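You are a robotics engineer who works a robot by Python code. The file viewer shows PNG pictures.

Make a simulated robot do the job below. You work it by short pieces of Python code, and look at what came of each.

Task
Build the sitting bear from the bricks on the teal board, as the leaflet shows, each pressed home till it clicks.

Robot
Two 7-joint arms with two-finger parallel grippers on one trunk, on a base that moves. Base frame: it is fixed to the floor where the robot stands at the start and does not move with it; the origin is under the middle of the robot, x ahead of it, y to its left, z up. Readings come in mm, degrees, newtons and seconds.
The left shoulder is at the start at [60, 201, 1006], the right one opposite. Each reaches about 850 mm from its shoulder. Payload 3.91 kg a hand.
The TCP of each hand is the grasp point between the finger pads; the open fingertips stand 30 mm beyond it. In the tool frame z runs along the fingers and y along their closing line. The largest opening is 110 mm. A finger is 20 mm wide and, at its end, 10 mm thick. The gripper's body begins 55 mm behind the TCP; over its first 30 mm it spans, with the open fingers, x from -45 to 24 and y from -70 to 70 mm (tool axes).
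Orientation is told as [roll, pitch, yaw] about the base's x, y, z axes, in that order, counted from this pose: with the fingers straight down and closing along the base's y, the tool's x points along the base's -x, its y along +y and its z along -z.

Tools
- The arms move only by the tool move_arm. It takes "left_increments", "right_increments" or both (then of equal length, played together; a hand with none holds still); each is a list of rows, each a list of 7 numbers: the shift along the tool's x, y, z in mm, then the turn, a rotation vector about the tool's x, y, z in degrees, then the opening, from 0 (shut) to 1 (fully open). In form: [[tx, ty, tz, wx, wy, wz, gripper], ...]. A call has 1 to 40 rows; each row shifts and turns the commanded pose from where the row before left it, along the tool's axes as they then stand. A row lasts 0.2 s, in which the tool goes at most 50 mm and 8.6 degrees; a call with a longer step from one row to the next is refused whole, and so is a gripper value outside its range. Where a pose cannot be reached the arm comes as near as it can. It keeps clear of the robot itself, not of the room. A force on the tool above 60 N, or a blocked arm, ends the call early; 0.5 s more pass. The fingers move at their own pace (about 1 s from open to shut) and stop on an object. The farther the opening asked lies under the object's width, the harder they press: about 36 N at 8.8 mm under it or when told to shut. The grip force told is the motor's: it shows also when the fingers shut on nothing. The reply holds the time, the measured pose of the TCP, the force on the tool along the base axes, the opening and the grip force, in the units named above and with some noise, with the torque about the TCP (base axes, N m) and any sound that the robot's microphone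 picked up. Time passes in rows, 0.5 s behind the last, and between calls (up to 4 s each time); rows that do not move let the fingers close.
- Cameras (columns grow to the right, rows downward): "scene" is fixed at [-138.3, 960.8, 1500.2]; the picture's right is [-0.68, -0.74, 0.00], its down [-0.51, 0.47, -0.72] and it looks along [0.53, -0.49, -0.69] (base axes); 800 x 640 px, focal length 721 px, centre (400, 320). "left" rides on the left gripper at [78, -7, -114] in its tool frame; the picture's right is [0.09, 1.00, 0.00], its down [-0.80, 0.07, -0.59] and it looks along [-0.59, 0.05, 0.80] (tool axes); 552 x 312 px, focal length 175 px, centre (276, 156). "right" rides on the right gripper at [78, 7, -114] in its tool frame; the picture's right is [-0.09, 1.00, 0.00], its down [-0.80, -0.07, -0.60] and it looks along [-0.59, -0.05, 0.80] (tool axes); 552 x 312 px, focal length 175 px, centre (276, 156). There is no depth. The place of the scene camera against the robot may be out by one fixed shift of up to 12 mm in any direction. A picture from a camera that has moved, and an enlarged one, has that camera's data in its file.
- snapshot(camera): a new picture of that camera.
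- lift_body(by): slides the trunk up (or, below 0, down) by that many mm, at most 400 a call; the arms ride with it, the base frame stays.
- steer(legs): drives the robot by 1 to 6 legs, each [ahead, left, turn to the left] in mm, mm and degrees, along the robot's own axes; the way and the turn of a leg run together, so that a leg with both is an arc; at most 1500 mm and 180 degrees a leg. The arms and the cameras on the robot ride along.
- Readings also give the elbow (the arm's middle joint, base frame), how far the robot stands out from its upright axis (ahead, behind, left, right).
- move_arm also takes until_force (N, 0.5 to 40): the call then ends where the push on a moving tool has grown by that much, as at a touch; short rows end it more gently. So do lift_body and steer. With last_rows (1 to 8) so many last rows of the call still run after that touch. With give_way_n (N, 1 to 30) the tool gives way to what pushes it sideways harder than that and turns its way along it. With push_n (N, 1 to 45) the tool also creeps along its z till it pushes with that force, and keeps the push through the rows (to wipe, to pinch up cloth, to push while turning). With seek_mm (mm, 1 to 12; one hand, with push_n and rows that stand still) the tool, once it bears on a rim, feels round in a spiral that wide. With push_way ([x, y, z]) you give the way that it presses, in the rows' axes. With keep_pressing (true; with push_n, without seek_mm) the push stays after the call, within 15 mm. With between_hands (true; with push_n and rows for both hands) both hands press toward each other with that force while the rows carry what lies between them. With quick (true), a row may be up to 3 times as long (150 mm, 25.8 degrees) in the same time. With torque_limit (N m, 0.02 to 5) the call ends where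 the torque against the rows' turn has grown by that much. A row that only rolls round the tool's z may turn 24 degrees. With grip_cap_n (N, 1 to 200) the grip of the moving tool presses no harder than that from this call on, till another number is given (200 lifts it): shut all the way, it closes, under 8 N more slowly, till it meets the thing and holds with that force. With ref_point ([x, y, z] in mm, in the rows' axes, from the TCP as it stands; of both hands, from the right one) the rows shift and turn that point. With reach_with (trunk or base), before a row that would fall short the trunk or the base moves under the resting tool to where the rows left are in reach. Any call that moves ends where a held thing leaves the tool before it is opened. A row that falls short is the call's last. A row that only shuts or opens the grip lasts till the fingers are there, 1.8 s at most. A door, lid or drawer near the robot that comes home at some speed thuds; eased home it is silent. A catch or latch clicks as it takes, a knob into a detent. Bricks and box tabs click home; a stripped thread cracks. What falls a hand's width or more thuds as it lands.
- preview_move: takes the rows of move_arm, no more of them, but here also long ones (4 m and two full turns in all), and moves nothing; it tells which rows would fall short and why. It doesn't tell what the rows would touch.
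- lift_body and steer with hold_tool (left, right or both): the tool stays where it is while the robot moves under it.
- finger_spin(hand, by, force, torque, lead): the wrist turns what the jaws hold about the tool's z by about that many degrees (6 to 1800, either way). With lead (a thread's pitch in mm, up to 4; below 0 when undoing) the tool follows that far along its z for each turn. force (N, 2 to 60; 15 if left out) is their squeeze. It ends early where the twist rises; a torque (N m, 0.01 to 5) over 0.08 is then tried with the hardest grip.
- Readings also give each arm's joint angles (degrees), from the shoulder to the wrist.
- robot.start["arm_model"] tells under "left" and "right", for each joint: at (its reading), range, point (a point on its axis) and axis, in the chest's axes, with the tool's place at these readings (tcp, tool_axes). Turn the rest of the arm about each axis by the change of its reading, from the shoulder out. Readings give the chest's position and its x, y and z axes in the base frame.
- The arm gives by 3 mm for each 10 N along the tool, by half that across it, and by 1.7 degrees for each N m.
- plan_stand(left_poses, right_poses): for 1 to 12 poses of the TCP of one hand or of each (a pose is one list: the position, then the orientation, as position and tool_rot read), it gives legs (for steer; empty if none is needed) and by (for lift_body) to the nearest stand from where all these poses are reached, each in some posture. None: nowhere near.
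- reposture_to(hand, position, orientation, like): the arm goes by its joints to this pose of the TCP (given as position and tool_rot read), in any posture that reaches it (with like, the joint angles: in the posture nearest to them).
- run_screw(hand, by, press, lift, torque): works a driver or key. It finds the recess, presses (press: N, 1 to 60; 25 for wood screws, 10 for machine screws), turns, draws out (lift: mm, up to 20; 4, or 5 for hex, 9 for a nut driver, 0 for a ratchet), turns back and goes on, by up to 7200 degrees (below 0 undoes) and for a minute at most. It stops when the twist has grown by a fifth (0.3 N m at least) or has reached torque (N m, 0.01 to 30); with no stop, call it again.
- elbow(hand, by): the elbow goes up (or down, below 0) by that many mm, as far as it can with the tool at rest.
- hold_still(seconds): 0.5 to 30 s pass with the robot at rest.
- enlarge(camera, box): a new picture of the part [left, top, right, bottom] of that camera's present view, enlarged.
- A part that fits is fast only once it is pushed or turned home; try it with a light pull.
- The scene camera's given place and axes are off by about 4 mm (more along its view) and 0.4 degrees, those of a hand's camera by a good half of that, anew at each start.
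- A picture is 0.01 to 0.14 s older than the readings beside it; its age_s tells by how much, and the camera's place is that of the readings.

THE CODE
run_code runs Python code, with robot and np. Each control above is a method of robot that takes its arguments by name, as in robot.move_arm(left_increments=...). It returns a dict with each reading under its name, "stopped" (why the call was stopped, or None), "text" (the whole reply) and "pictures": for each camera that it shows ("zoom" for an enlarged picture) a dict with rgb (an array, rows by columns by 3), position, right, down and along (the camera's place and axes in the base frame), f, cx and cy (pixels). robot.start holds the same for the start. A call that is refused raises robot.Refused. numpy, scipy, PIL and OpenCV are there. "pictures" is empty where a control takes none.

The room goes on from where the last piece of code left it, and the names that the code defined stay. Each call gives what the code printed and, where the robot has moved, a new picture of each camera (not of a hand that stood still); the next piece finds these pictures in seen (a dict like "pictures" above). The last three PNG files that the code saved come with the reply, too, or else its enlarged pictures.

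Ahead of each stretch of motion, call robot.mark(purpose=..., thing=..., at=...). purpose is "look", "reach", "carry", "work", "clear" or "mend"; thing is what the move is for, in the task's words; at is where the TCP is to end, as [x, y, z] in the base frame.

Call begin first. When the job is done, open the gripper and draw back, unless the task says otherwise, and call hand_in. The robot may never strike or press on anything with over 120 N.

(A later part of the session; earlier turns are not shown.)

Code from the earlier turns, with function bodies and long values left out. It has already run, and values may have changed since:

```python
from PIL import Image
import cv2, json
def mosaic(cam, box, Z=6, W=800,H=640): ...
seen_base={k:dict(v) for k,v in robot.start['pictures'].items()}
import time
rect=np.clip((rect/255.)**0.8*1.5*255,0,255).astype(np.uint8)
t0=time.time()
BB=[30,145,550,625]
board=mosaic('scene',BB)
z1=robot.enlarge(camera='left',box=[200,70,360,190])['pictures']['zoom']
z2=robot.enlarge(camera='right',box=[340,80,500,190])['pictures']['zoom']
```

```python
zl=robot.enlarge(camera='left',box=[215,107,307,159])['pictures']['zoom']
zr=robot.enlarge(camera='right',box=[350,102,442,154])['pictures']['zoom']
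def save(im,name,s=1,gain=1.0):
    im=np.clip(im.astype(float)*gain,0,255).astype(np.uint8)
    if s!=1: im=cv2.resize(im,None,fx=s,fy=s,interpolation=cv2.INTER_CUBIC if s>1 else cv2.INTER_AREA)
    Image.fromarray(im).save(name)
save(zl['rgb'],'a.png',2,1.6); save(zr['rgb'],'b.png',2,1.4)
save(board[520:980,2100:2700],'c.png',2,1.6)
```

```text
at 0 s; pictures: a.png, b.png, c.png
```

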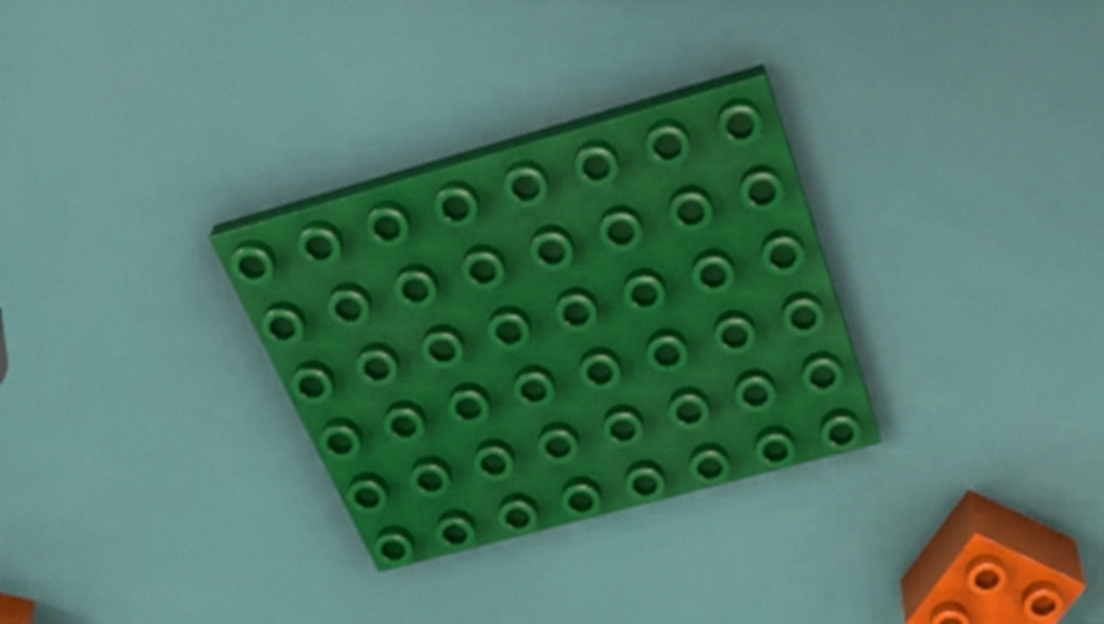

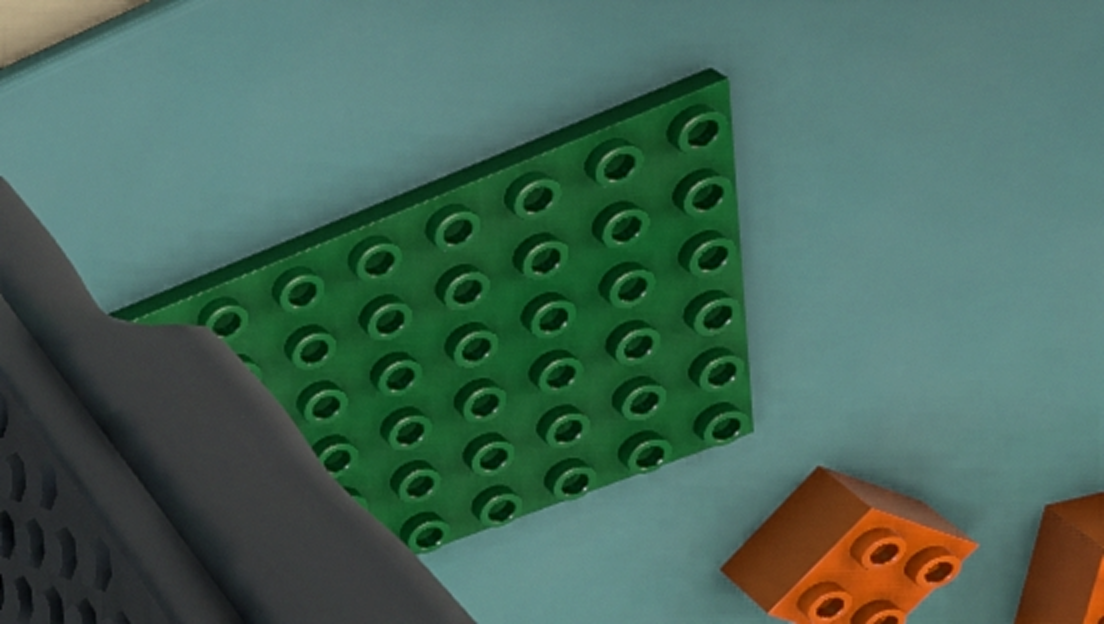

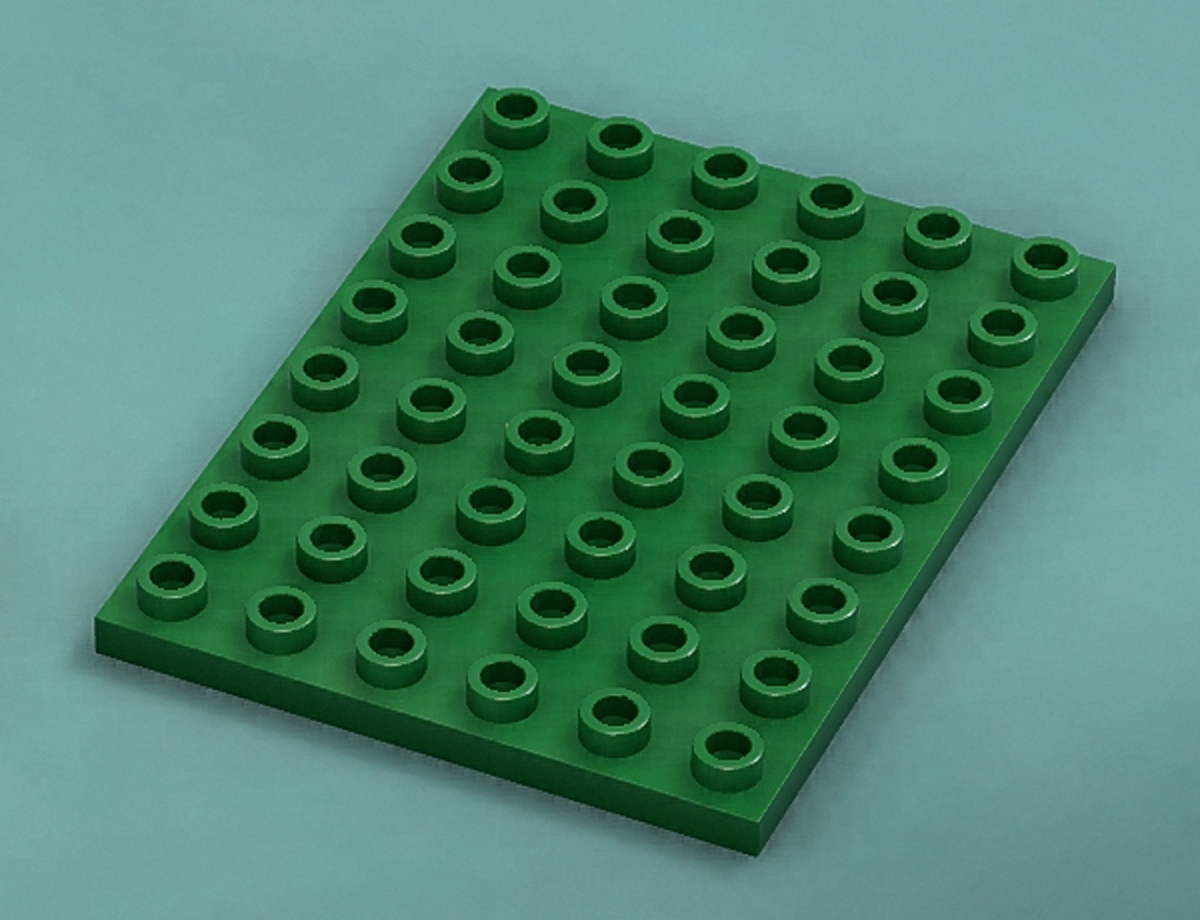

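```python
from scipy.spatial.transform import Rotation as Rot
from scipy.optimize import least_squares
def cam(p):
    R=np.array([p['right'],p['down'],p['along']],float)
    U,_,Vt=np.linalg.svd(R); R=U@Vt
    return dict(R=R,t=np.array(p['position'],float),f=p['f'],cx=p['cx'],cy=p['cy'])
# continuous pixel convention: pixel i spans [i,i+1]
def proj(c,P):
    q=(np.asarray(P,float)-c['t'])@c['R'].T
    return np.stack([c['f']*q[...,0]/q[...,2]+c['cx'],c['f']*q[...,1]/q[...,2]+c['cy']],-1)
def ray(c,uv):
    d=np.array([(uv[0]-c['cx'])/c['f'],(uv[1]-c['cy'])/c['f'],1.0])@c['R']
    return d/np.linalg.norm(d)
def hit(c,uv,z):
    d=ray(c,uv); return c['t']+d*(z-c['t'][2])/d[2]
def tri(obs):
    A=np.zeros((3,3));b=np.zeros(3)
    for c,uv in obs:
        d=ray(c,uv);M=np.eye(3)-np.outer(d,d);A+=M;b+=M@c['t']
    P=np.linalg.solve(A,b)
    return P,[np.linalg.norm(np.cross(P-c['t'],ray(c,uv))) for c,uv in obs]
S0=cam(seen_base['scene'])
def sub(c,l,t,Z):
    d=dict(c);d['f']=c['f']*Z;d['cx']=(c['cx']-l)*Z;d['cy']=(c['cy']-t)*Z;return d
SB=sub(S0,BB[0],BB[1],6)
Sc=sub(SB,2100,520,2);Lc=sub(cam(zl),0,0,2);Rc=sub(cam(zr),0,0,2)
pts={'A':[(Sc,(487,87)),(Lc,(380,572))],'B':[(Sc,(1116,263)),(Lc,(211,238))],'C':[(Sc,(760,822)),(Lc,(766,73)),(Rc,(728,79))],'D':[(Sc,(95,617)),(Lc,(881,441)),(Rc,(753,433))]}
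P={}
for k,o in pts.items():
    P[k],e=tri(o);print(k,P[k].round(1),np.round(e,1))
    if len(o)==3: print('  LR',tri(o[1:]))
for a,b in ('AB','BC','CD','DA'): print(a,b,np.linalg.norm(P[a]-P[b]))
for k,uv in {'c1':(32,1022),'c2':(855,1418),'c3':(1532,197),'c4':(955,55),'leafL':(527,462),'leafR':(908,75)}.items():
    print(k,hit(SB,np.array(uv)*2,P['C'][2]-6).round(0))
```

```text
A [554.8 275.3 760.8] [0.6 0.6]
B [467.9 239.9 761.2] [1.2 1.2]
C [419.9 356.1 760.5] [0.4 1.7 1.4]
  LR (array([419.53378569, 355.63262384, 761.6731653 ]), [np.float64(1.497053720153901), np.float64(1.4970537201540512)])
D [506.4 391.7 761. ] [0.6 1.6 1.3]
  LR (array([504.69265866, 390.27159424, 763.81311591]), [np.float64(1.1080834075097825), np.float64(1.108083407509634)])
A B 93.80625350726427
B C 125.72857808282322
C D 93.64256898854647
D A 126.03445705214428
c1 [518. 947. 755.]
c2 [165. 802. 755.]
c3 [474.  55. 755.]
c4 [829. 206. 755.]
leafL [675. 620. 755.]
leafR [831. 243. 755.]
at 0 s; pictures: none, as the robot has not moved
```

```python
from scipy.ndimage import map_coordinates, gaussian_filter
G=dict(p=16.0,gap=0.2,H=19.2,h=6.4,rs=4.8,ri=3.0,hs=3.6)
# piece: nx (long, local x), ny, kind: b brick, p plate, t tile ; pose = (R,t) with origin at bottom centre
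def height(k): return G['H'] if k=='b' else G['h']
def Rz(a): return Rot.from_euler('z',a,degrees=True).as_matrix()
def mk(nx,ny,kind,x,y,z,yaw): return dict(nx=nx,ny=ny,kind=kind,R=Rz(yaw),t=np.array([x,y,z],float))
def yaw_of(R): return np.degrees(np.arctan2(R[1,0],R[0,0]))
def studs(o):
    if o['kind']=='t': return np.zeros((0,2))
    return np.array([[(i-(o['nx']-1)/2)*G['p'],(j-(o['ny']-1)/2)*G['p']] for i in range(o['nx']) for j in range(o['ny'])])
def samples(o,ne=None,nc=16):
    a=(o['nx']*G['p']-G['gap'])/2;b=(o['ny']*G['p']-G['gap'])/2;h=height(o['kind'])
    Ps=[];Ts=[];K=[]
    cs=[(-a,-b),(a,-b),(a,b),(-a,b)]
    ns=[o['nx']*8,o['ny']*8]*2
    for i in range(4):
        p0=np.array(cs[i]);p1=np.array(cs[(i+1)%4]);s=(np.arange(ns[i])[1:]/ns[i])
        d=(p1-p0)/np.linalg.norm(p1-p0)
        for z,k in((h,0),(0,1)):
            Ps.append(np.c_[p0+s[:,None]*(p1-p0),np.full(len(s),z)]);Ts.append(np.tile([d[0],d[1],0],(len(s),1)));K+= [k]*len(s)
        n=9 if o['kind']=='b' else 3
        s=(np.arange(n)+1)/(n+1)*h
        Ps.append(np.c_[np.tile(p0,(n,1)),s]);Ts.append(np.tile([0,0,1.],(n,1)));K+=[2]*n
    th=np.arange(nc)*2*np.pi/nc
    for c in studs(o):
        for r,k in((G['rs'],3),(G['ri'],4)):
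            Ps.append(np.c_[c[0]+r*np.cos(th),c[1]+r*np.sin(th),np.full(nc,h+G['hs'])]);Ts.append(np.c_[-np.sin(th),np.cos(th),0*th]);K+=[k]*nc
    return np.vstack(Ps),np.vstack(Ts),np.array(K)
def boxhit(O,D,lo,hi):
    with np.errstate(divide='ignore',invalid='ignore'):
        t1=(lo-O)/D;t2=(hi-O)/D
    tn=np.nanmax(np.minimum(t1,t2),1);tf=np.nanmin(np.maximum(t1,t2),1)
    return (tf>tn)&(tf>0)&(tn<1)
def occluded(Pw,C,objs,me=None,boxes=(),mar=0.6):
    occ=np.zeros(len(Pw),bool)
    for o in objs:
        m=-0.05 if o is me else mar
        O=(Pw-o['t'])@o['R'];D=(C-o['t'])@o['R']-O
        a=(o['nx']*G['p']-G['gap'])/2;b=(o['ny']*G['p']-G['gap'])/2;h=height(o['kind'])
        if not boxhit(O,D,np.array([-a-1,-b-1,-1]),np.array([a+1,b+1,h+G['hs']+1])).any(): continue
        occ|=boxhit(O,D,np.array([-a-m,-b-m,-m if o is not me else -1]),np.array([a+m,b+m,h+m]))
        for c in studs(o):
            ox=O[:,0]-c[0];oy=O[:,1]-c[1]
            A=D[:,0]**2+D[:,1]**2;B=ox*D[:,0]+oy*D[:,1];Cc=ox**2+oy**2-(G['rs']+mar)**2
            disc=B*B-A*Cc;ok=disc>0;sq=np.sqrt(np.maximum(disc,0))
            t1=(-B-sq)/A;t2=(-B+sq)/A
            za=(h-O[:,2])/D[:,2];zb=(h+G['hs']-0.05-O[:,2])/D[:,2]
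            tn=np.maximum(t1,np.minimum(za,zb));tf=np.minimum(t2,np.maximum(za,zb))
            occ|=ok&(tf>tn)&(tf>0)&(tn<1)
    for (R,t,lo,hi) in boxes:
        O=(Pw-t)@R;D=(C-t)@R-O
        occ|=boxhit(O,D,np.array(lo,float),np.array(hi,float))
    return occ
def prep(rgb,sig=1.0):
    im=np.sqrt(rgb.astype(np.float32)/255.)*255
    return np.stack([gaussian_filter(im[...,k],sig) for k in range(3)],0)
def find_edges(img,c,o,objs,rad,boxes=(),kinds=(0,2,3,4,1),thr=1.5):
    P,T,K=samples(o)
    Pw=P@o['R'].T+o['t'];Tw=T@o['R'].T
    uv=proj(c,Pw);tv=proj(c,Pw+0.1*Tw)-uv;L=np.linalg.norm(tv,axis=1);tv/=L[:,None]+1e-12
    n=np.c_[-tv[:,1],tv[:,0]]
    dep=(Pw-c['t'])@c['R'][2]
    sc=c['f']/np.median(dep)
    r=max(rad*sc,1.5)
    ok=(dep>10)&(uv[:,0]>r+2)&(uv[:,1]>r+2)&(uv[:,0]<img.shape[2]-r-2)&(uv[:,1]<img.shape[1]-r-2)&np.isin(K,kinds)
    idx=np.where(ok)[0]
    if len(idx)==0: return idx,np.zeros((0,2)),np.zeros((0,2)),np.zeros(0)
    idx=idx[~occluded(Pw[idx],c['t'],objs,o,boxes)]
    if len(idx)==0: return idx,np.zeros((0,2)),np.zeros((0,2)),np.zeros(0)
    s=np.arange(-r-1,r+1.01,0.5)
    prof=0
    for off in(-1,0,1):
        X=uv[idx,None,:]+s[None,:,None]*n[idx,None,:]+off*tv[idx,None,:]-0.5
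        prof=prof+np.stack([map_coordinates(img[k],[X[...,1],X[...,0]],order=1,mode='nearest') for k in range(3)],-1)/3
    g=np.linalg.norm(prof[:,2:]-prof[:,:-2],axis=2);s2=s[1:-1]
    w=g*np.exp(-0.5*(s2/(r*1.0))**2)
    loc=np.zeros_like(g,bool);loc[:,1:-1]=(g[:,1:-1]>=g[:,:-2])&(g[:,1:-1]>=g[:,2:])
    w=np.where(loc,w,0)
    j=w.argmax(1);ii=np.arange(len(idx));good=(w[ii,j]>0)&(g[ii,j]>thr)
    j=np.clip(j,1,g.shape[1]-2)
    a_,b_,c_=g[ii,j-1],g[ii,j],g[ii,j+1]
    d=s2[j]+0.5*np.clip(0.5*(a_-c_)/(a_-2*b_+c_-1e-9),-1,1)
    E=uv[idx]+d[:,None]*n[idx]
    wt=np.minimum(b_/6,1)*np.where(K[idx]==1,0.5,1)
    return idx[good],E[good],n[idx][good],wt[good]
def fit(o,views,objs,dof='xyw',rads=(2.5,1.5,1.0,0.7,0.7),prior=None):
    # views: list of dict(img,c,boxes). dof of x y z a b w (world axes about the piece's origin)
    names='xyzabw';sel=[names.index(k) for k in dof]
    P,_,_=samples(o)
    for rad in rads:
        obs=[(v['c'],)+find_edges(v['img'],v['c'],o,objs,rad,v.get('boxes',())) for v in views]
        R0,t0=o['R'].copy(),o['t'].copy()
        def app(x):
            d=np.zeros(6);d[sel]=x
            return Rot.from_rotvec(np.radians(d[3:])).as_matrix()@R0,t0+d[:3]
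        def res(x):
            R,t=app(x);out=[]
            for c,idx,E,n,w in obs:
                if len(idx)==0: continue
                Pw=P[idx]@R.T+t;sc=c['f']/((t-c['t'])@c['R'][2])
                out.append(((proj(c,Pw)-E)*n).sum(1)/sc*w)
            return np.concatenate(out+[x*1e-3])
        s=least_squares(res,np.zeros(len(sel)),loss='cauchy',f_scale=max(rad/4,0.15))
        o['R'],o['t']=app(s.x)
    r=res(s.x)
    return len(r),float(np.median(np.abs(r)))
def draw(rgb,c,objs,s=1,gain=1.4,boxes=(),which=None,col=(255,255,0)):
    im=np.clip(rgb.astype(float)*gain,0,255).astype(np.uint8)
    if s!=1: im=cv2.resize(im,None,fx=s,fy=s,interpolation=cv2.INTER_CUBIC)
    im=np.ascontiguousarray(im)
    for o in (which or objs):
        P,T,K=samples(o);Pw=P@o['R'].T+o['t']
        v=~occluded(Pw,c['t'],objs,o,boxes)&((Pw-c['t'])@c['R'][2]>10)
        for u in proj(c,Pw[v])*s:
            if -5<u[0]<im.shape[1]+5 and -5<u[1]<im.shape[0]+5: cv2.circle(im,(int(round((u[0]-.5)*16)),int(round((u[1]-.5)*16))),14,col,-1,cv2.LINE_AA,4)
    return im
# provisional: board height that makes the pitch 16 in the scene camera's given frame
Zs=1500.2-(1500.2-761)*127.8/125.9-6.4;print(Zs)
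clicks={
'O24a':(4,2,'b',[(961,48),(985,44),(1004,84),(980,88)]),
'W23':(3,2,'b',[(919,137),(953,113),(971,119),(938,143)]),
'W22':(2,2,'b',[(1034,118),(1052,106),(1071,115),(1053,126)]),
'O12a':(2,1,'b',[(1026,163),(1050,168)]),
'O12b':(2,1,'b',[(1151,123),(1165,138)]),
'O24b':(4,2,'b',[(1243,160),(1309,135),(1324,146),(1258,172)]),
'O12c':(2,1,'b',[(1436,163),(1461,168)]),
'O23a':(3,2,'b',[(840,253),(896,245),(900,262),(843,269)]),
'O22a':(2,2,'b',[(686,376),(715,365),(727,381),(699,392)]),
'O24c':(4,2,'b',[(801,415),(821,400),(893,434),(873,450)]),
'O22b':(2,2,'b',[(965,377),(994,372),(1001,391),(972,396)]),
'BLUE':(4,2,'p',[(551,506),(580,493),(624,546),(594,560)]),
'WT1':(2,2,'t',[(793,538),(837,504),(881,535),(837,567)]),
'O22c':(2,2,'b',[(1220,588),(1251,598),(1239,620),(1207,610)]),
'O23b':(3,2,'b',[(459,591),(517,607),(498,630),(440,613)]),
'O24d':(4,2,'b',[(435,744),(465,723),(529,780),(499,801)]),
'WT2':(2,2,'t',[(258,803),(316,760),(360,795),(302,838)]),
'KP1':(2,1,'p',[(812,810),(849,804)]),
'O12d':(2,1,'b',[(327,933),(318,965)]),
'KP2':(2,1,'p',[(1014,1012),(1044,990)]),
'KT':(2,1,'t',[(295,1096),(376,1070),(383,1101),(301,1127)]),
'OP':(2,2,'p',[(634,1194),(676,1190),(676,1229),(632,1233)]),
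'G':(8,6,'p',[(1179,286.6),(1311,324),(1232,446),(1093,404)])}
OB={}
for k,(nx,ny,kind,cl) in clicks.items():
    z=Zs+height(kind)+(0 if kind=='t' else G['hs'])
    W=np.array([hit(SB,np.array(u)*2,z) for u in cl]);c=W.mean(0)
    if len(W)==2: d=W[1]-W[0]
    else:
        d1=W[1]-W[0]+W[2]-W[3];d2=W[2]-W[1]+W[3]-W[0];d=d1 if np.linalg.norm(d1)>np.linalg.norm(d2) else d2
    OB[k]=mk(nx,ny,kind,c[0],c[1],Zs,np.degrees(np.arctan2(d[1],d[0])))
bimg=prep(board)
VB=dict(img=bimg,c=SB)
for k,o in OB.items():
    r=fit(o,[VB],list(OB.values()),rads=(1.5,1.0,0.7));print(k,o['t'].round(1),round(yaw_of(o['R']),1),r)
im=draw(board,SB,list(OB.values()))
save(im[50:1000,1600:3000],'a.png');save(im[900:1750,450:1850],'b.png')
```

```text
743.4444797458301
O24a [793.2 212.4 743.4] 154.0 (396, 0.12365736060479084)
W23 [752.7 274.1 743.4] -75.3 (318, 0.1628616650940765)
W22 [718.1 217.5 743.4] -78.5 (228, 0.14925058591804458)
O12a [684.6 260.9 743.4] -158.7 (149, 0.1842425985653831)
O12b [665.  181.  743.4] 168.4 (151, 0.12890129253990662)
O24b [595.2 142.7 743.4] -100.4 (399, 0.13931777060406952)
O12c [519.4  79.6 743.4] -147.9 (148, 0.1090491966088034)
O23a [681.2 389.9 743.4] -120.3 (320, 0.12302030690024256)
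O22a [655.6 519.7 743.4] -101.8 (238, 0.1310382846550503)
O24c [575.7 488.  743.4] -167.7 (408, 0.1403840874007818)
O22b [552.2 415.2 743.4] 155.7 (238, 0.12493011492545826)
BLUE [615.2 622.2 743.4] 173.9 (397, 0.0840345632486073)
WT1 [528.1 532.7 743.4] -173.4 (102, 0.09158126181448265)
O22c [349.5 434.  743.4] -156.8 (243, 0.11538782669673793)
O23b [587.5 697.9 743.4] -153.6 (324, 0.11777653136349642)
O24d [504.6 745.4 743.4] -175.3 (420, 0.10206955047572099)
WT2 [552.7 808.4 743.4] -171.3 (102, 0.08776748130030732)
KP1 [389.2 642.5 743.4] -120.6 (130, 0.10530920200838567)
O12d [461.3 845.1 743.4] 139.8 (158, 0.12639826846210656)
KP2 [254.3 643.8 743.4] -90.8 (139, 0.12337254303599376)
KT [406.2 872.4 743.4] -110.6 (78, 0.15839744338659056)
OP [279.1 808.9 743.4] 144.9 (230, 0.11796175703182749)
G [496.2 306.1 743.4] 112.1 (1852, 0.1601555447991975)
at 0 s; pictures: a.png, b.png
```

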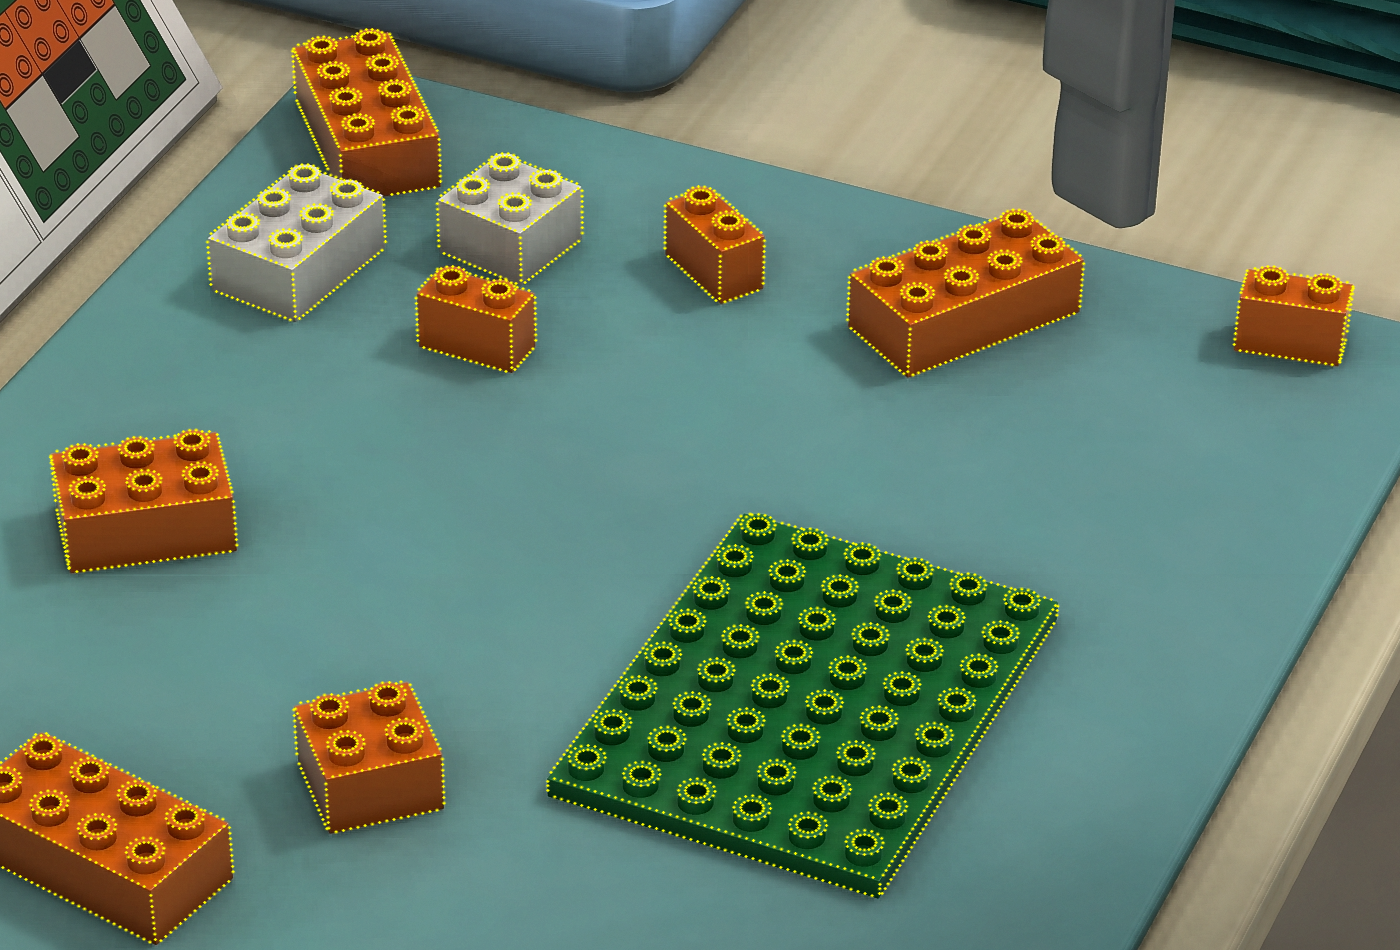

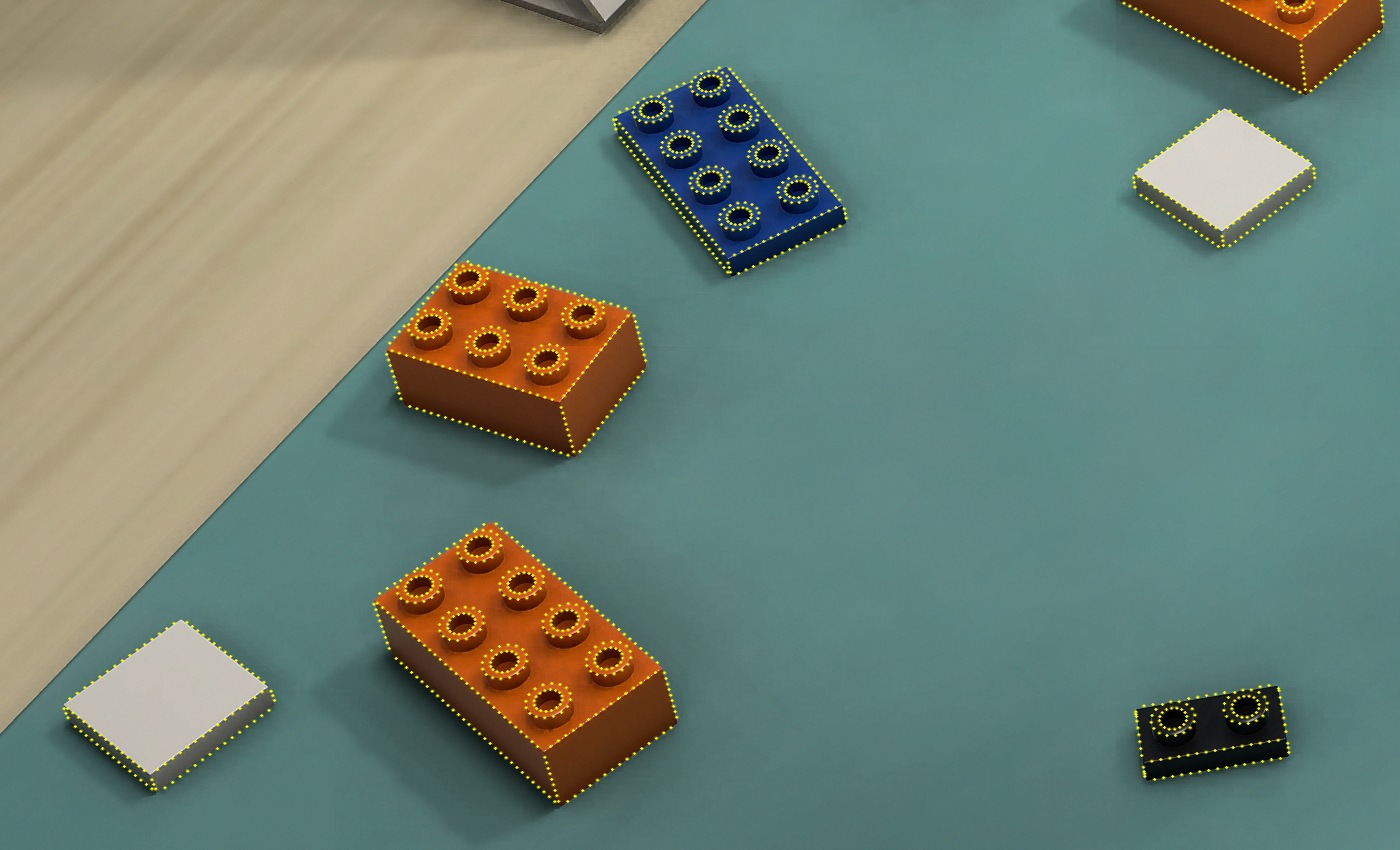

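```python
def mosaic2(camname, box, Z=6):
    W,H=(800,640) if camname=='scene' else (552,312)
    f0={'scene':720.6}.get(camname,174.6)
    l,t,r_,b=box
    w,h=W/Z,H/Z
    out=np.zeros((int((b-t)*Z),int((r_-l)*Z),3),np.uint8)
    nx=max(1,int(np.ceil((r_-l-2)/(w-2))));ny=max(1,int(np.ceil((b-t-2)/(h-2))))
    xs=np.linspace(l,r_-w,nx) if nx>1 else [max(0,min((l+r_-w)/2,W-w))]
    ys=np.linspace(t,b-h,ny) if ny>1 else [max(0,min((t+b-h)/2,H-h))]
    cs=[]
    for y0 in ys:
        for x0 in xs:
            x0=int(round(x0));y0=int(round(y0))
            z=robot.enlarge(camera=camname,box=[x0,y0,x0+w,y0+h])['pictures']['zoom']
            k=Z*f0/z['f']
            M=np.array([[k,0,Z*(W/2-l)-k*z['cx']+0.5*k-0.5],[0,k,Z*(H/2-t)-k*z['cy']+0.5*k-0.5]])
            im=cv2.warpAffine(z['rgb'],M,(out.shape[1],out.shape[0]),flags=cv2.INTER_CUBIC,borderMode=cv2.BORDER_REPLICATE)
            m=cv2.warpAffine(np.ones(z['rgb'].shape[:2],np.uint8),M,(out.shape[1],out.shape[0]),flags=cv2.INTER_NEAREST)
            m2=cv2.erode(m,np.ones((7,7),np.uint8),borderValue=1)
            sel=(m2>0)|((m>0)&(out.sum(2)==0))
            out[sel]=im[sel];cs.append(cam(z))
    c=dict(cs[0]);c.update(f=f0*Z,cx=(W/2-l)*Z,cy=(H/2-t)*Z)
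    return dict(rgb=out,c=c,cs=cs,img=prep(out))
def move_cam(c,x):
    d=dict(c);d['R']=c['R']@Rot.from_rotvec(np.radians(x[3:6])).as_matrix().T;d['t']=c['t']+x[:3];return d
keys=list(OB);gk=['gap','H','h','rs','ri','hs']
for rad in (1.2,0.8,0.6,0.6):
    objs=list(OB.values())
    obs={k:find_edges(bimg,VB['c'],OB[k],objs,rad) for k in keys}
    G0=dict(G);c0=VB['c'];po={k:(OB[k]['R'].copy(),OB[k]['t'].copy()) for k in keys}
    piv=np.array([500,450,Zs])
    def app(x):
        for i,g in enumerate(gk): G[g]=G0[g]+x[i]
        Q=Rot.from_rotvec(np.radians([x[6],x[7],0])).as_matrix()
        c=dict(c0);c['R']=c0['R']@Q.T;c['t']=piv+Q@(c0['t']-piv)*(1+x[8]/1000)
        for i,k in enumerate(keys):
            d=x[9+3*i:12+3*i];OB[k]['R']=Rz(d[2])@po[k][0];OB[k]['t']=po[k][1]+[d[0],d[1],0]
        return c
    def res(x):
        c=app(x);out=[]
        for k in keys:
            idx,E,n,w=obs[k];o=OB[k];P=samples(o)[0][idx]
            out.append(((proj(c,P@o['R'].T+o['t'])-E)*n).sum(1)/4*w)
        return np.concatenate(out)
    s=least_squares(res,np.zeros(9+3*len(keys)),loss='cauchy',f_scale=0.15,max_nfev=15)
    VB['c']=app(s.x);print({k:round(v,2) for k,v in G.items()},s.x[6:9].round(2),np.median(np.abs(s.fun)),VB['c']['t'])
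ML=mosaic2('left',[165,30,525,185]);MR=mosaic2('right',[285,50,550,185])
print([c['t'] for c in ML['cs']][:4])
save(draw(ML['rgb'],ML['c'],list(OB.values())),'a.png',0.8)
```

```text
{'p': 16.0, 'gap': np.float64(0.59), 'H': np.float64(18.76), 'h': np.float64(6.04), 'rs': np.float64(4.58), 'ri': np.float64(2.91), 'hs': np.float64(4.24)} [ 0.17 -0.1  -3.57] 0.0409294704144033 [-137.29627132  956.77190895 1497.90551545]
{'p': 16.0, 'gap': np.float64(0.58), 'H': np.float64(18.75), 'h': np.float64(6.03), 'rs': np.float64(4.59), 'ri': np.float64(2.91), 'hs': np.float64(4.25)} [0.01 0.01 0.18] 0.0377566407347379 [-137.27682438  956.70611414 1498.25316314]
{'p': 16.0, 'gap': np.float64(0.58), 'H': np.float64(18.75), 'h': np.float64(6.03), 'rs': np.float64(4.59), 'ri': np.float64(2.91), 'hs': np.float64(4.25)} [-0. -0.  0.] 0.03799762127548634 [-137.30044124  956.70791558 1498.233923  ]
{'p': 16.0, 'gap': np.float64(0.58), 'H': np.float64(18.75), 'h': np.float64(6.03), 'rs': np.float64(4.59), 'ri': np.float64(2.91), 'hs': np.float64(4.25)} [ 0. -0.  0.] 0.03796234145658813 [-137.30137868  956.70738001 1498.23480801]
[array([ 252.7,  333.9, 1169.2]), array([ 252.7,  333.9, 1169.2]), array([ 252.7,  333.9, 1169.2]), array([ 252.7,  333.9, 1169.2])]
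at 0 s; pictures: a.png
```

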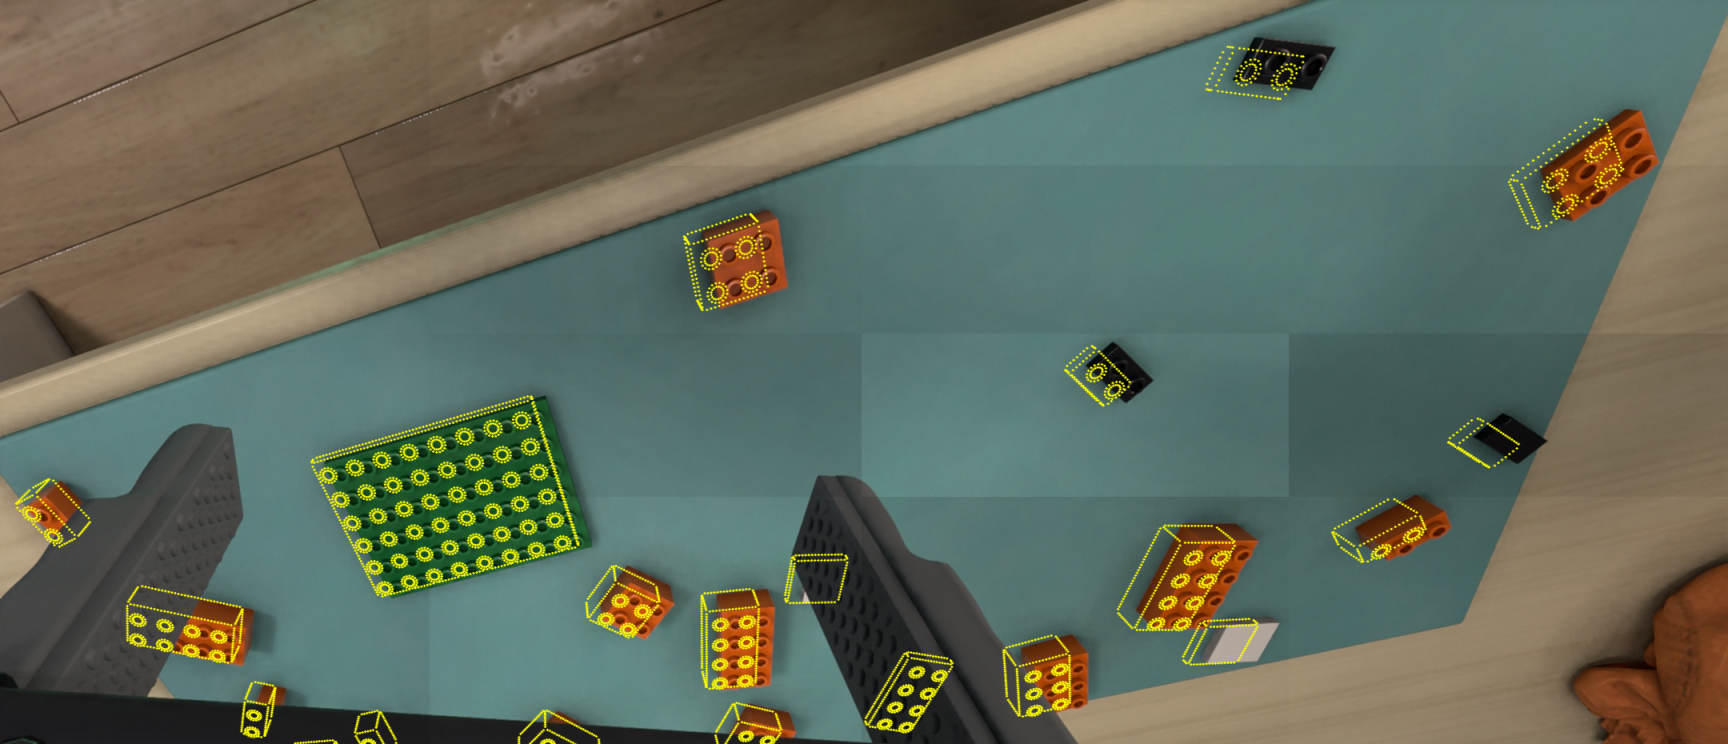

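```python
def top(k,st=True):
    o=OB[k];return o['t']+o['R']@[0,0,height(o['kind'])+(G['hs'] if st and o['kind']!='t' else 0)]
def loc(k,p): o=OB[k];return o['t']+o['R']@np.array(p,float)
def pnp(c,prs):
    s=least_squares(lambda x:np.concatenate([proj(move_cam(c,x),P)-np.array(u) for P,u in prs]+[x*0.01]),np.zeros(6))
    return move_cam(c,s.x),s.x,np.abs(s.fun).max()
def fitcam(v,objs,rads=(2.5,1.5,1.0,0.7,0.6),use=None):
    for rad in rads:
        c0=v['c'];L=[]
        for o in (use or objs):
            idx,E,n,w=find_edges(v['img'],c0,o,objs,rad,v.get('boxes',()))
            if len(idx): L.append((samples(o)[0][idx]@o['R'].T+o['t'],E,n,w))
        Pw,E,n,w=[np.concatenate(a) for a in zip(*L)]
        sc=c0['f']/((Pw-c0['t'])@c0['R'][2])
        s=least_squares(lambda x:((proj(move_cam(c0,x),Pw)-E)*n).sum(1)/sc*w,np.zeros(6),loss='cauchy',f_scale=max(rad/4,0.15))
        v['c']=move_cam(c0,s.x)
    return len(w),np.median(np.abs(s.fun))
def gcorner(P0):
    cs=[loc('G',[sx*63.7,sy*47.7,G['h']]) for sx in(-1,1) for sy in(-1,1)]
    return min(cs,key=lambda c:np.linalg.norm(c[:2]-P0[:2]))
cL0=ML['c'];cR0=MR['c']
prs=[(top(k),np.array(u)/0.8) for k,u in {'O22c':(750,266),'KP2':(1297,66),'OP':(1614,168),'KP1':(1124,377),'KT':(1514,440),'WT2':(1243,640)}.items()]
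for k,u in {'A':(380,572),'B':(211,238),'C':(766,73),'D':(881,441)}.items():
    prs.append((gcorner(P[k]),proj(cL0,Lc['t']+400*ray(Lc,u))))
ML['c'],x,e=pnp(cL0,prs);print(x,e)
def tool_R(rot): return Rot.from_euler('xyz',rot,degrees=True).as_matrix()@np.diag([-1.,1,-1])
def grip_boxes(pos,R,w,m=1.0):
    pos=np.array(pos,float)
    return [(R,pos,[-11-m,w/2-m,-60],[11+m,w/2+14+m,30+m]),(R,pos,[-11-m,-w/2-14-m,-60],[11+m,-w/2+m,30+m]),(R,pos,[-45,-72,-90],[25+m,72,-53+m])]
st=robot.start
ML['boxes']=grip_boxes(st['left_position'],tool_R(st['left_tool_rot']),110,3)
ML['boxes']=[(R,t+ML['c']['t']-cL0['t'],lo,hi) for R,t,lo,hi in ML['boxes']]
objs=list(OB.values())
print(fitcam(ML,objs))
def camdiff(a,b): return (a['t']-b['t']).round(2),np.degrees(Rot.from_matrix(a['R'].T@b['R']).as_rotvec()).round(2)
print('L',camdiff(ML['c'],cL0))
MR['c']=dict(cR0);MR['c']['t']=cR0['t']+ML['c']['t']-cL0['t']
MR['boxes']=[(R,t+MR['c']['t']-cR0['t'],lo,hi) for R,t,lo,hi in grip_boxes(st['right_position'],tool_R(st['right_tool_rot']),110,3)]
save(draw(ML['rgb'],ML['c'],objs,boxes=ML['boxes']),'a.png',0.8)
save(draw(MR['rgb'],MR['c'],objs,boxes=MR['boxes']),'b.png',1)
```

```text
[-0.69779938 -7.4547298  -5.02822184  0.12446435 -0.45127231 -0.33026177] 3.764785572231176
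(3042, np.float64(0.11371124806525615))
L (array([ 1.23, -6.82, -4.77]), array([ 0.03, -0.21, -0.27]))
at 0 s; pictures: a.png, b.png
```

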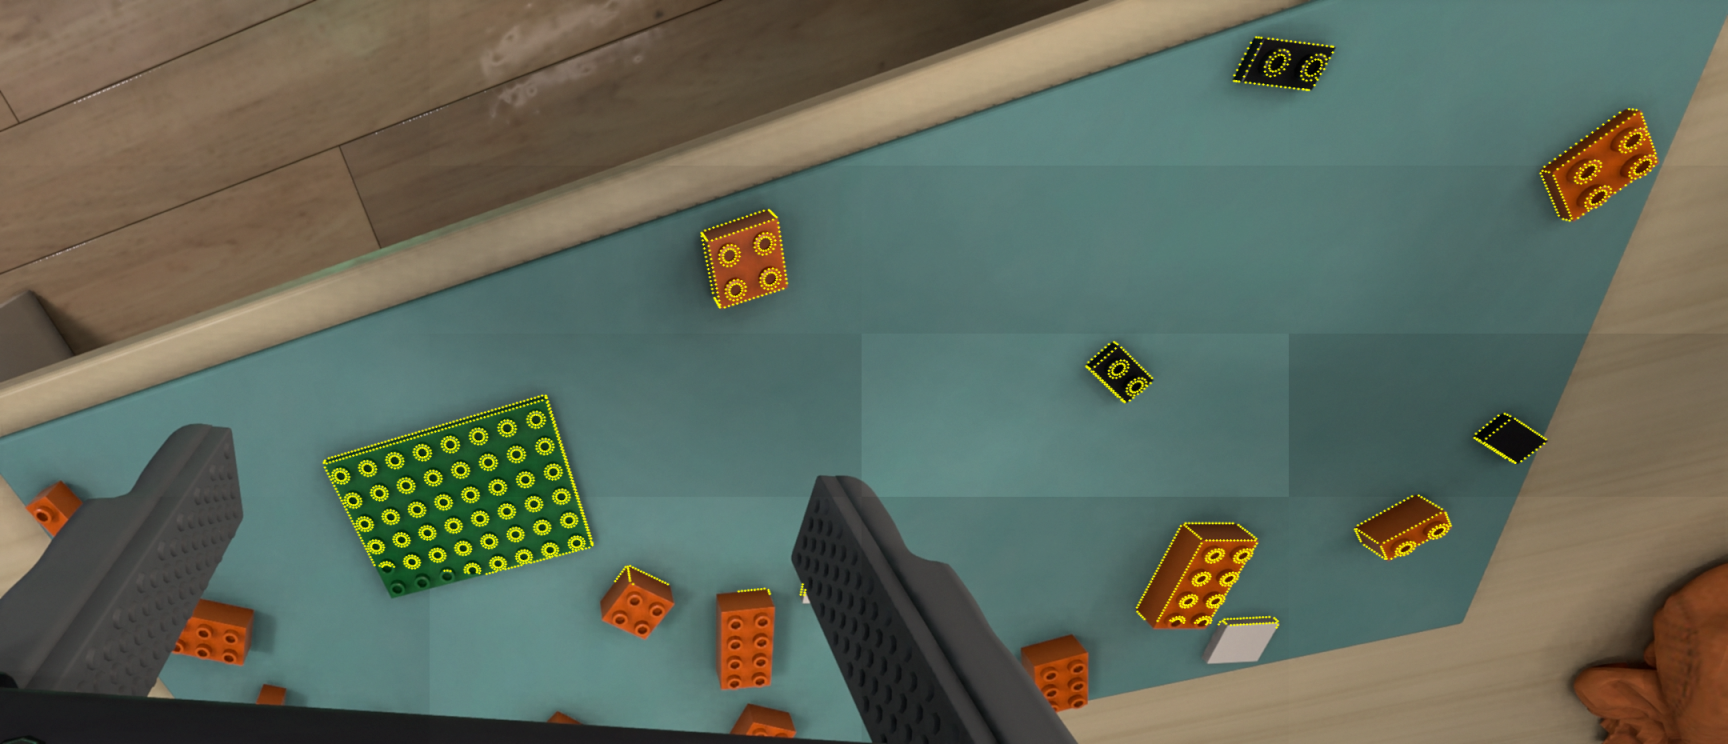

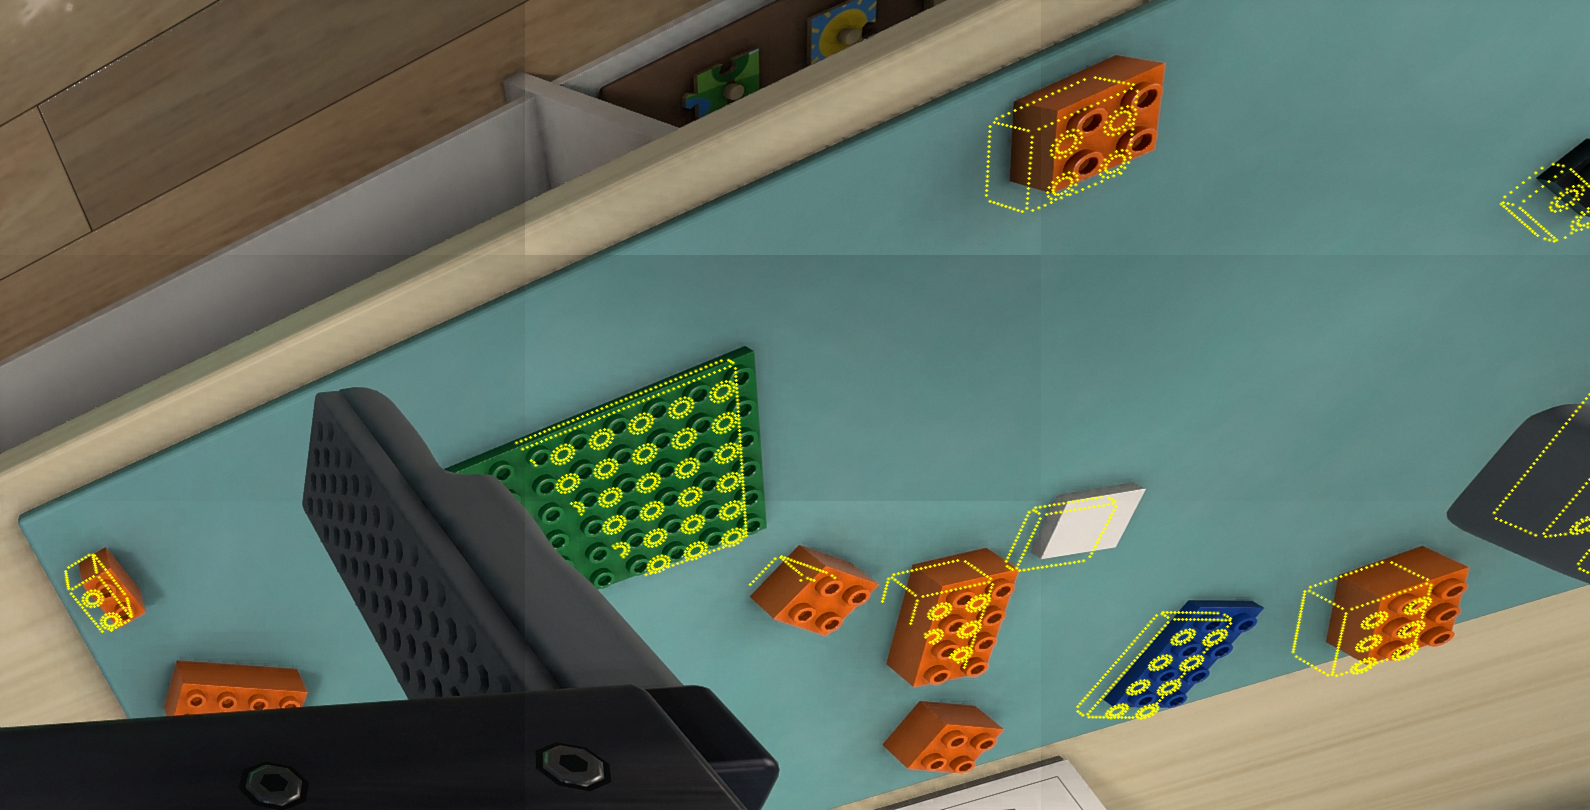

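```python
prs=[(top(k),np.array(u)) for k,u in {'O22c':(1116,131),'WT1':(1094,523),'O22b':(831,606),'O24c':(966,637),'O22a':(960,753)}.items()]
for k,u in {'C':(728,79),'D':(753,433)}.items():
    prs.append((gcorner(P[k]),proj(cR0,Rc['t']+400*ray(Rc,u))))
MR['c'],x,e=pnp(cR0,prs);print(x,e)
MR['boxes']=[(R,t+MR['c']['t']-cR0['t'],lo,hi) for R,t,lo,hi in grip_boxes(st['right_position'],tool_R(st['right_tool_rot']),110,1)]
print(fitcam(MR,objs));print('R',camdiff(MR['c'],cR0))
print('S',camdiff(VB['c'],SB))
print('baseline map',np.linalg.norm(MR['c']['t']-ML['c']['t']),'given',np.linalg.norm(cR0['t']-cL0['t']))
for h,c in(('left',cL0),('right',cR0)):
    R=tool_R(st[h+'_tool_rot']);print(h,R.T@(c['t']-st[h+'_position']),(c['R']@R).round(4))
save(draw(MR['rgb'],MR['c'],objs,boxes=MR['boxes']),'b.png',1)
r=robot.snapshot(camera='left');print(r['text'])
```

```text
[ 2.74993541 -6.64407351 -6.92181517 -0.14699057 -0.14013056 -0.72320801] 3.8126072481588835
(2392, np.float64(0.11415160109016617))
R (array([ 4.9 , -8.24, -3.51]), array([-0.25,  0.16, -0.58]))
S (array([ 1.  , -4.09, -1.97]), array([ 0.18, -0.09, -0.  ]))
baseline map 295.3292994040158 given 294.1527834306519
left [  75.60181965   -7.59828362 -115.58166356] [[ 0.0882  0.9961  0.0024]
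 [-0.8005  0.0723 -0.5949]
 [-0.5928  0.0505  0.8038]]
right [  77.80373616    7.2        -116.66438462] [[-0.0876  0.9962 -0.001 ]
 [-0.801  -0.071  -0.5945]
 [-0.5922 -0.0513  0.8041]]
taken
at 0 s; pictures: b.png
```

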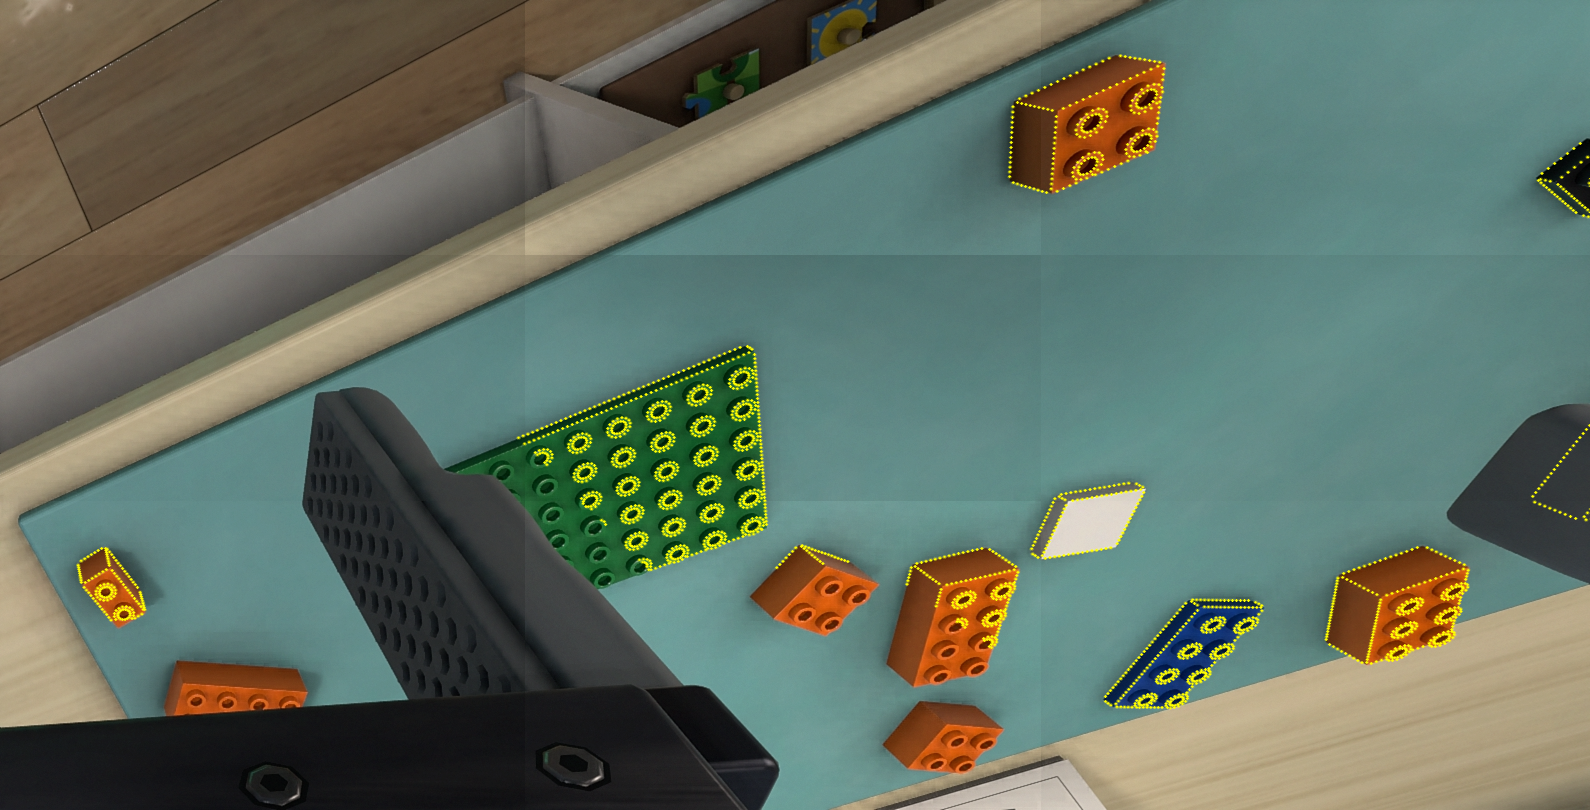

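```python
FL=mosaic2('left',[150,108,400,190]);FR=mosaic2('right',[155,104,405,186])
FLc=dict(FL['c']);FRc=dict(FR['c'])
def overlay_f(v,h,rd,c=None):
    c=c or v['c'];R=tool_R(rd[h+'_tool_rot']);t=np.array(rd[h+'_position']);w=rd[h+'_width']
    im=np.ascontiguousarray(np.clip(v['rgb']*1.8,0,255).astype(np.uint8))
    for sy in(-1,1):
        Pp=np.array([[10,sy*w/2,-30],[10,sy*w/2,30],[-10,sy*w/2,30],[-10,sy*w/2,-30]])@R.T+t
        cv2.polylines(im,[((proj(c,Pp)-.5)*16).astype(np.int32)],True,(255,255,0),1,cv2.LINE_AA,4)
    return im
save(overlay_f(FL,'left',st),'a.png');save(overlay_f(FR,'right',st),'b.png')
```

```text
at 0 s; pictures: a.png, b.png
```

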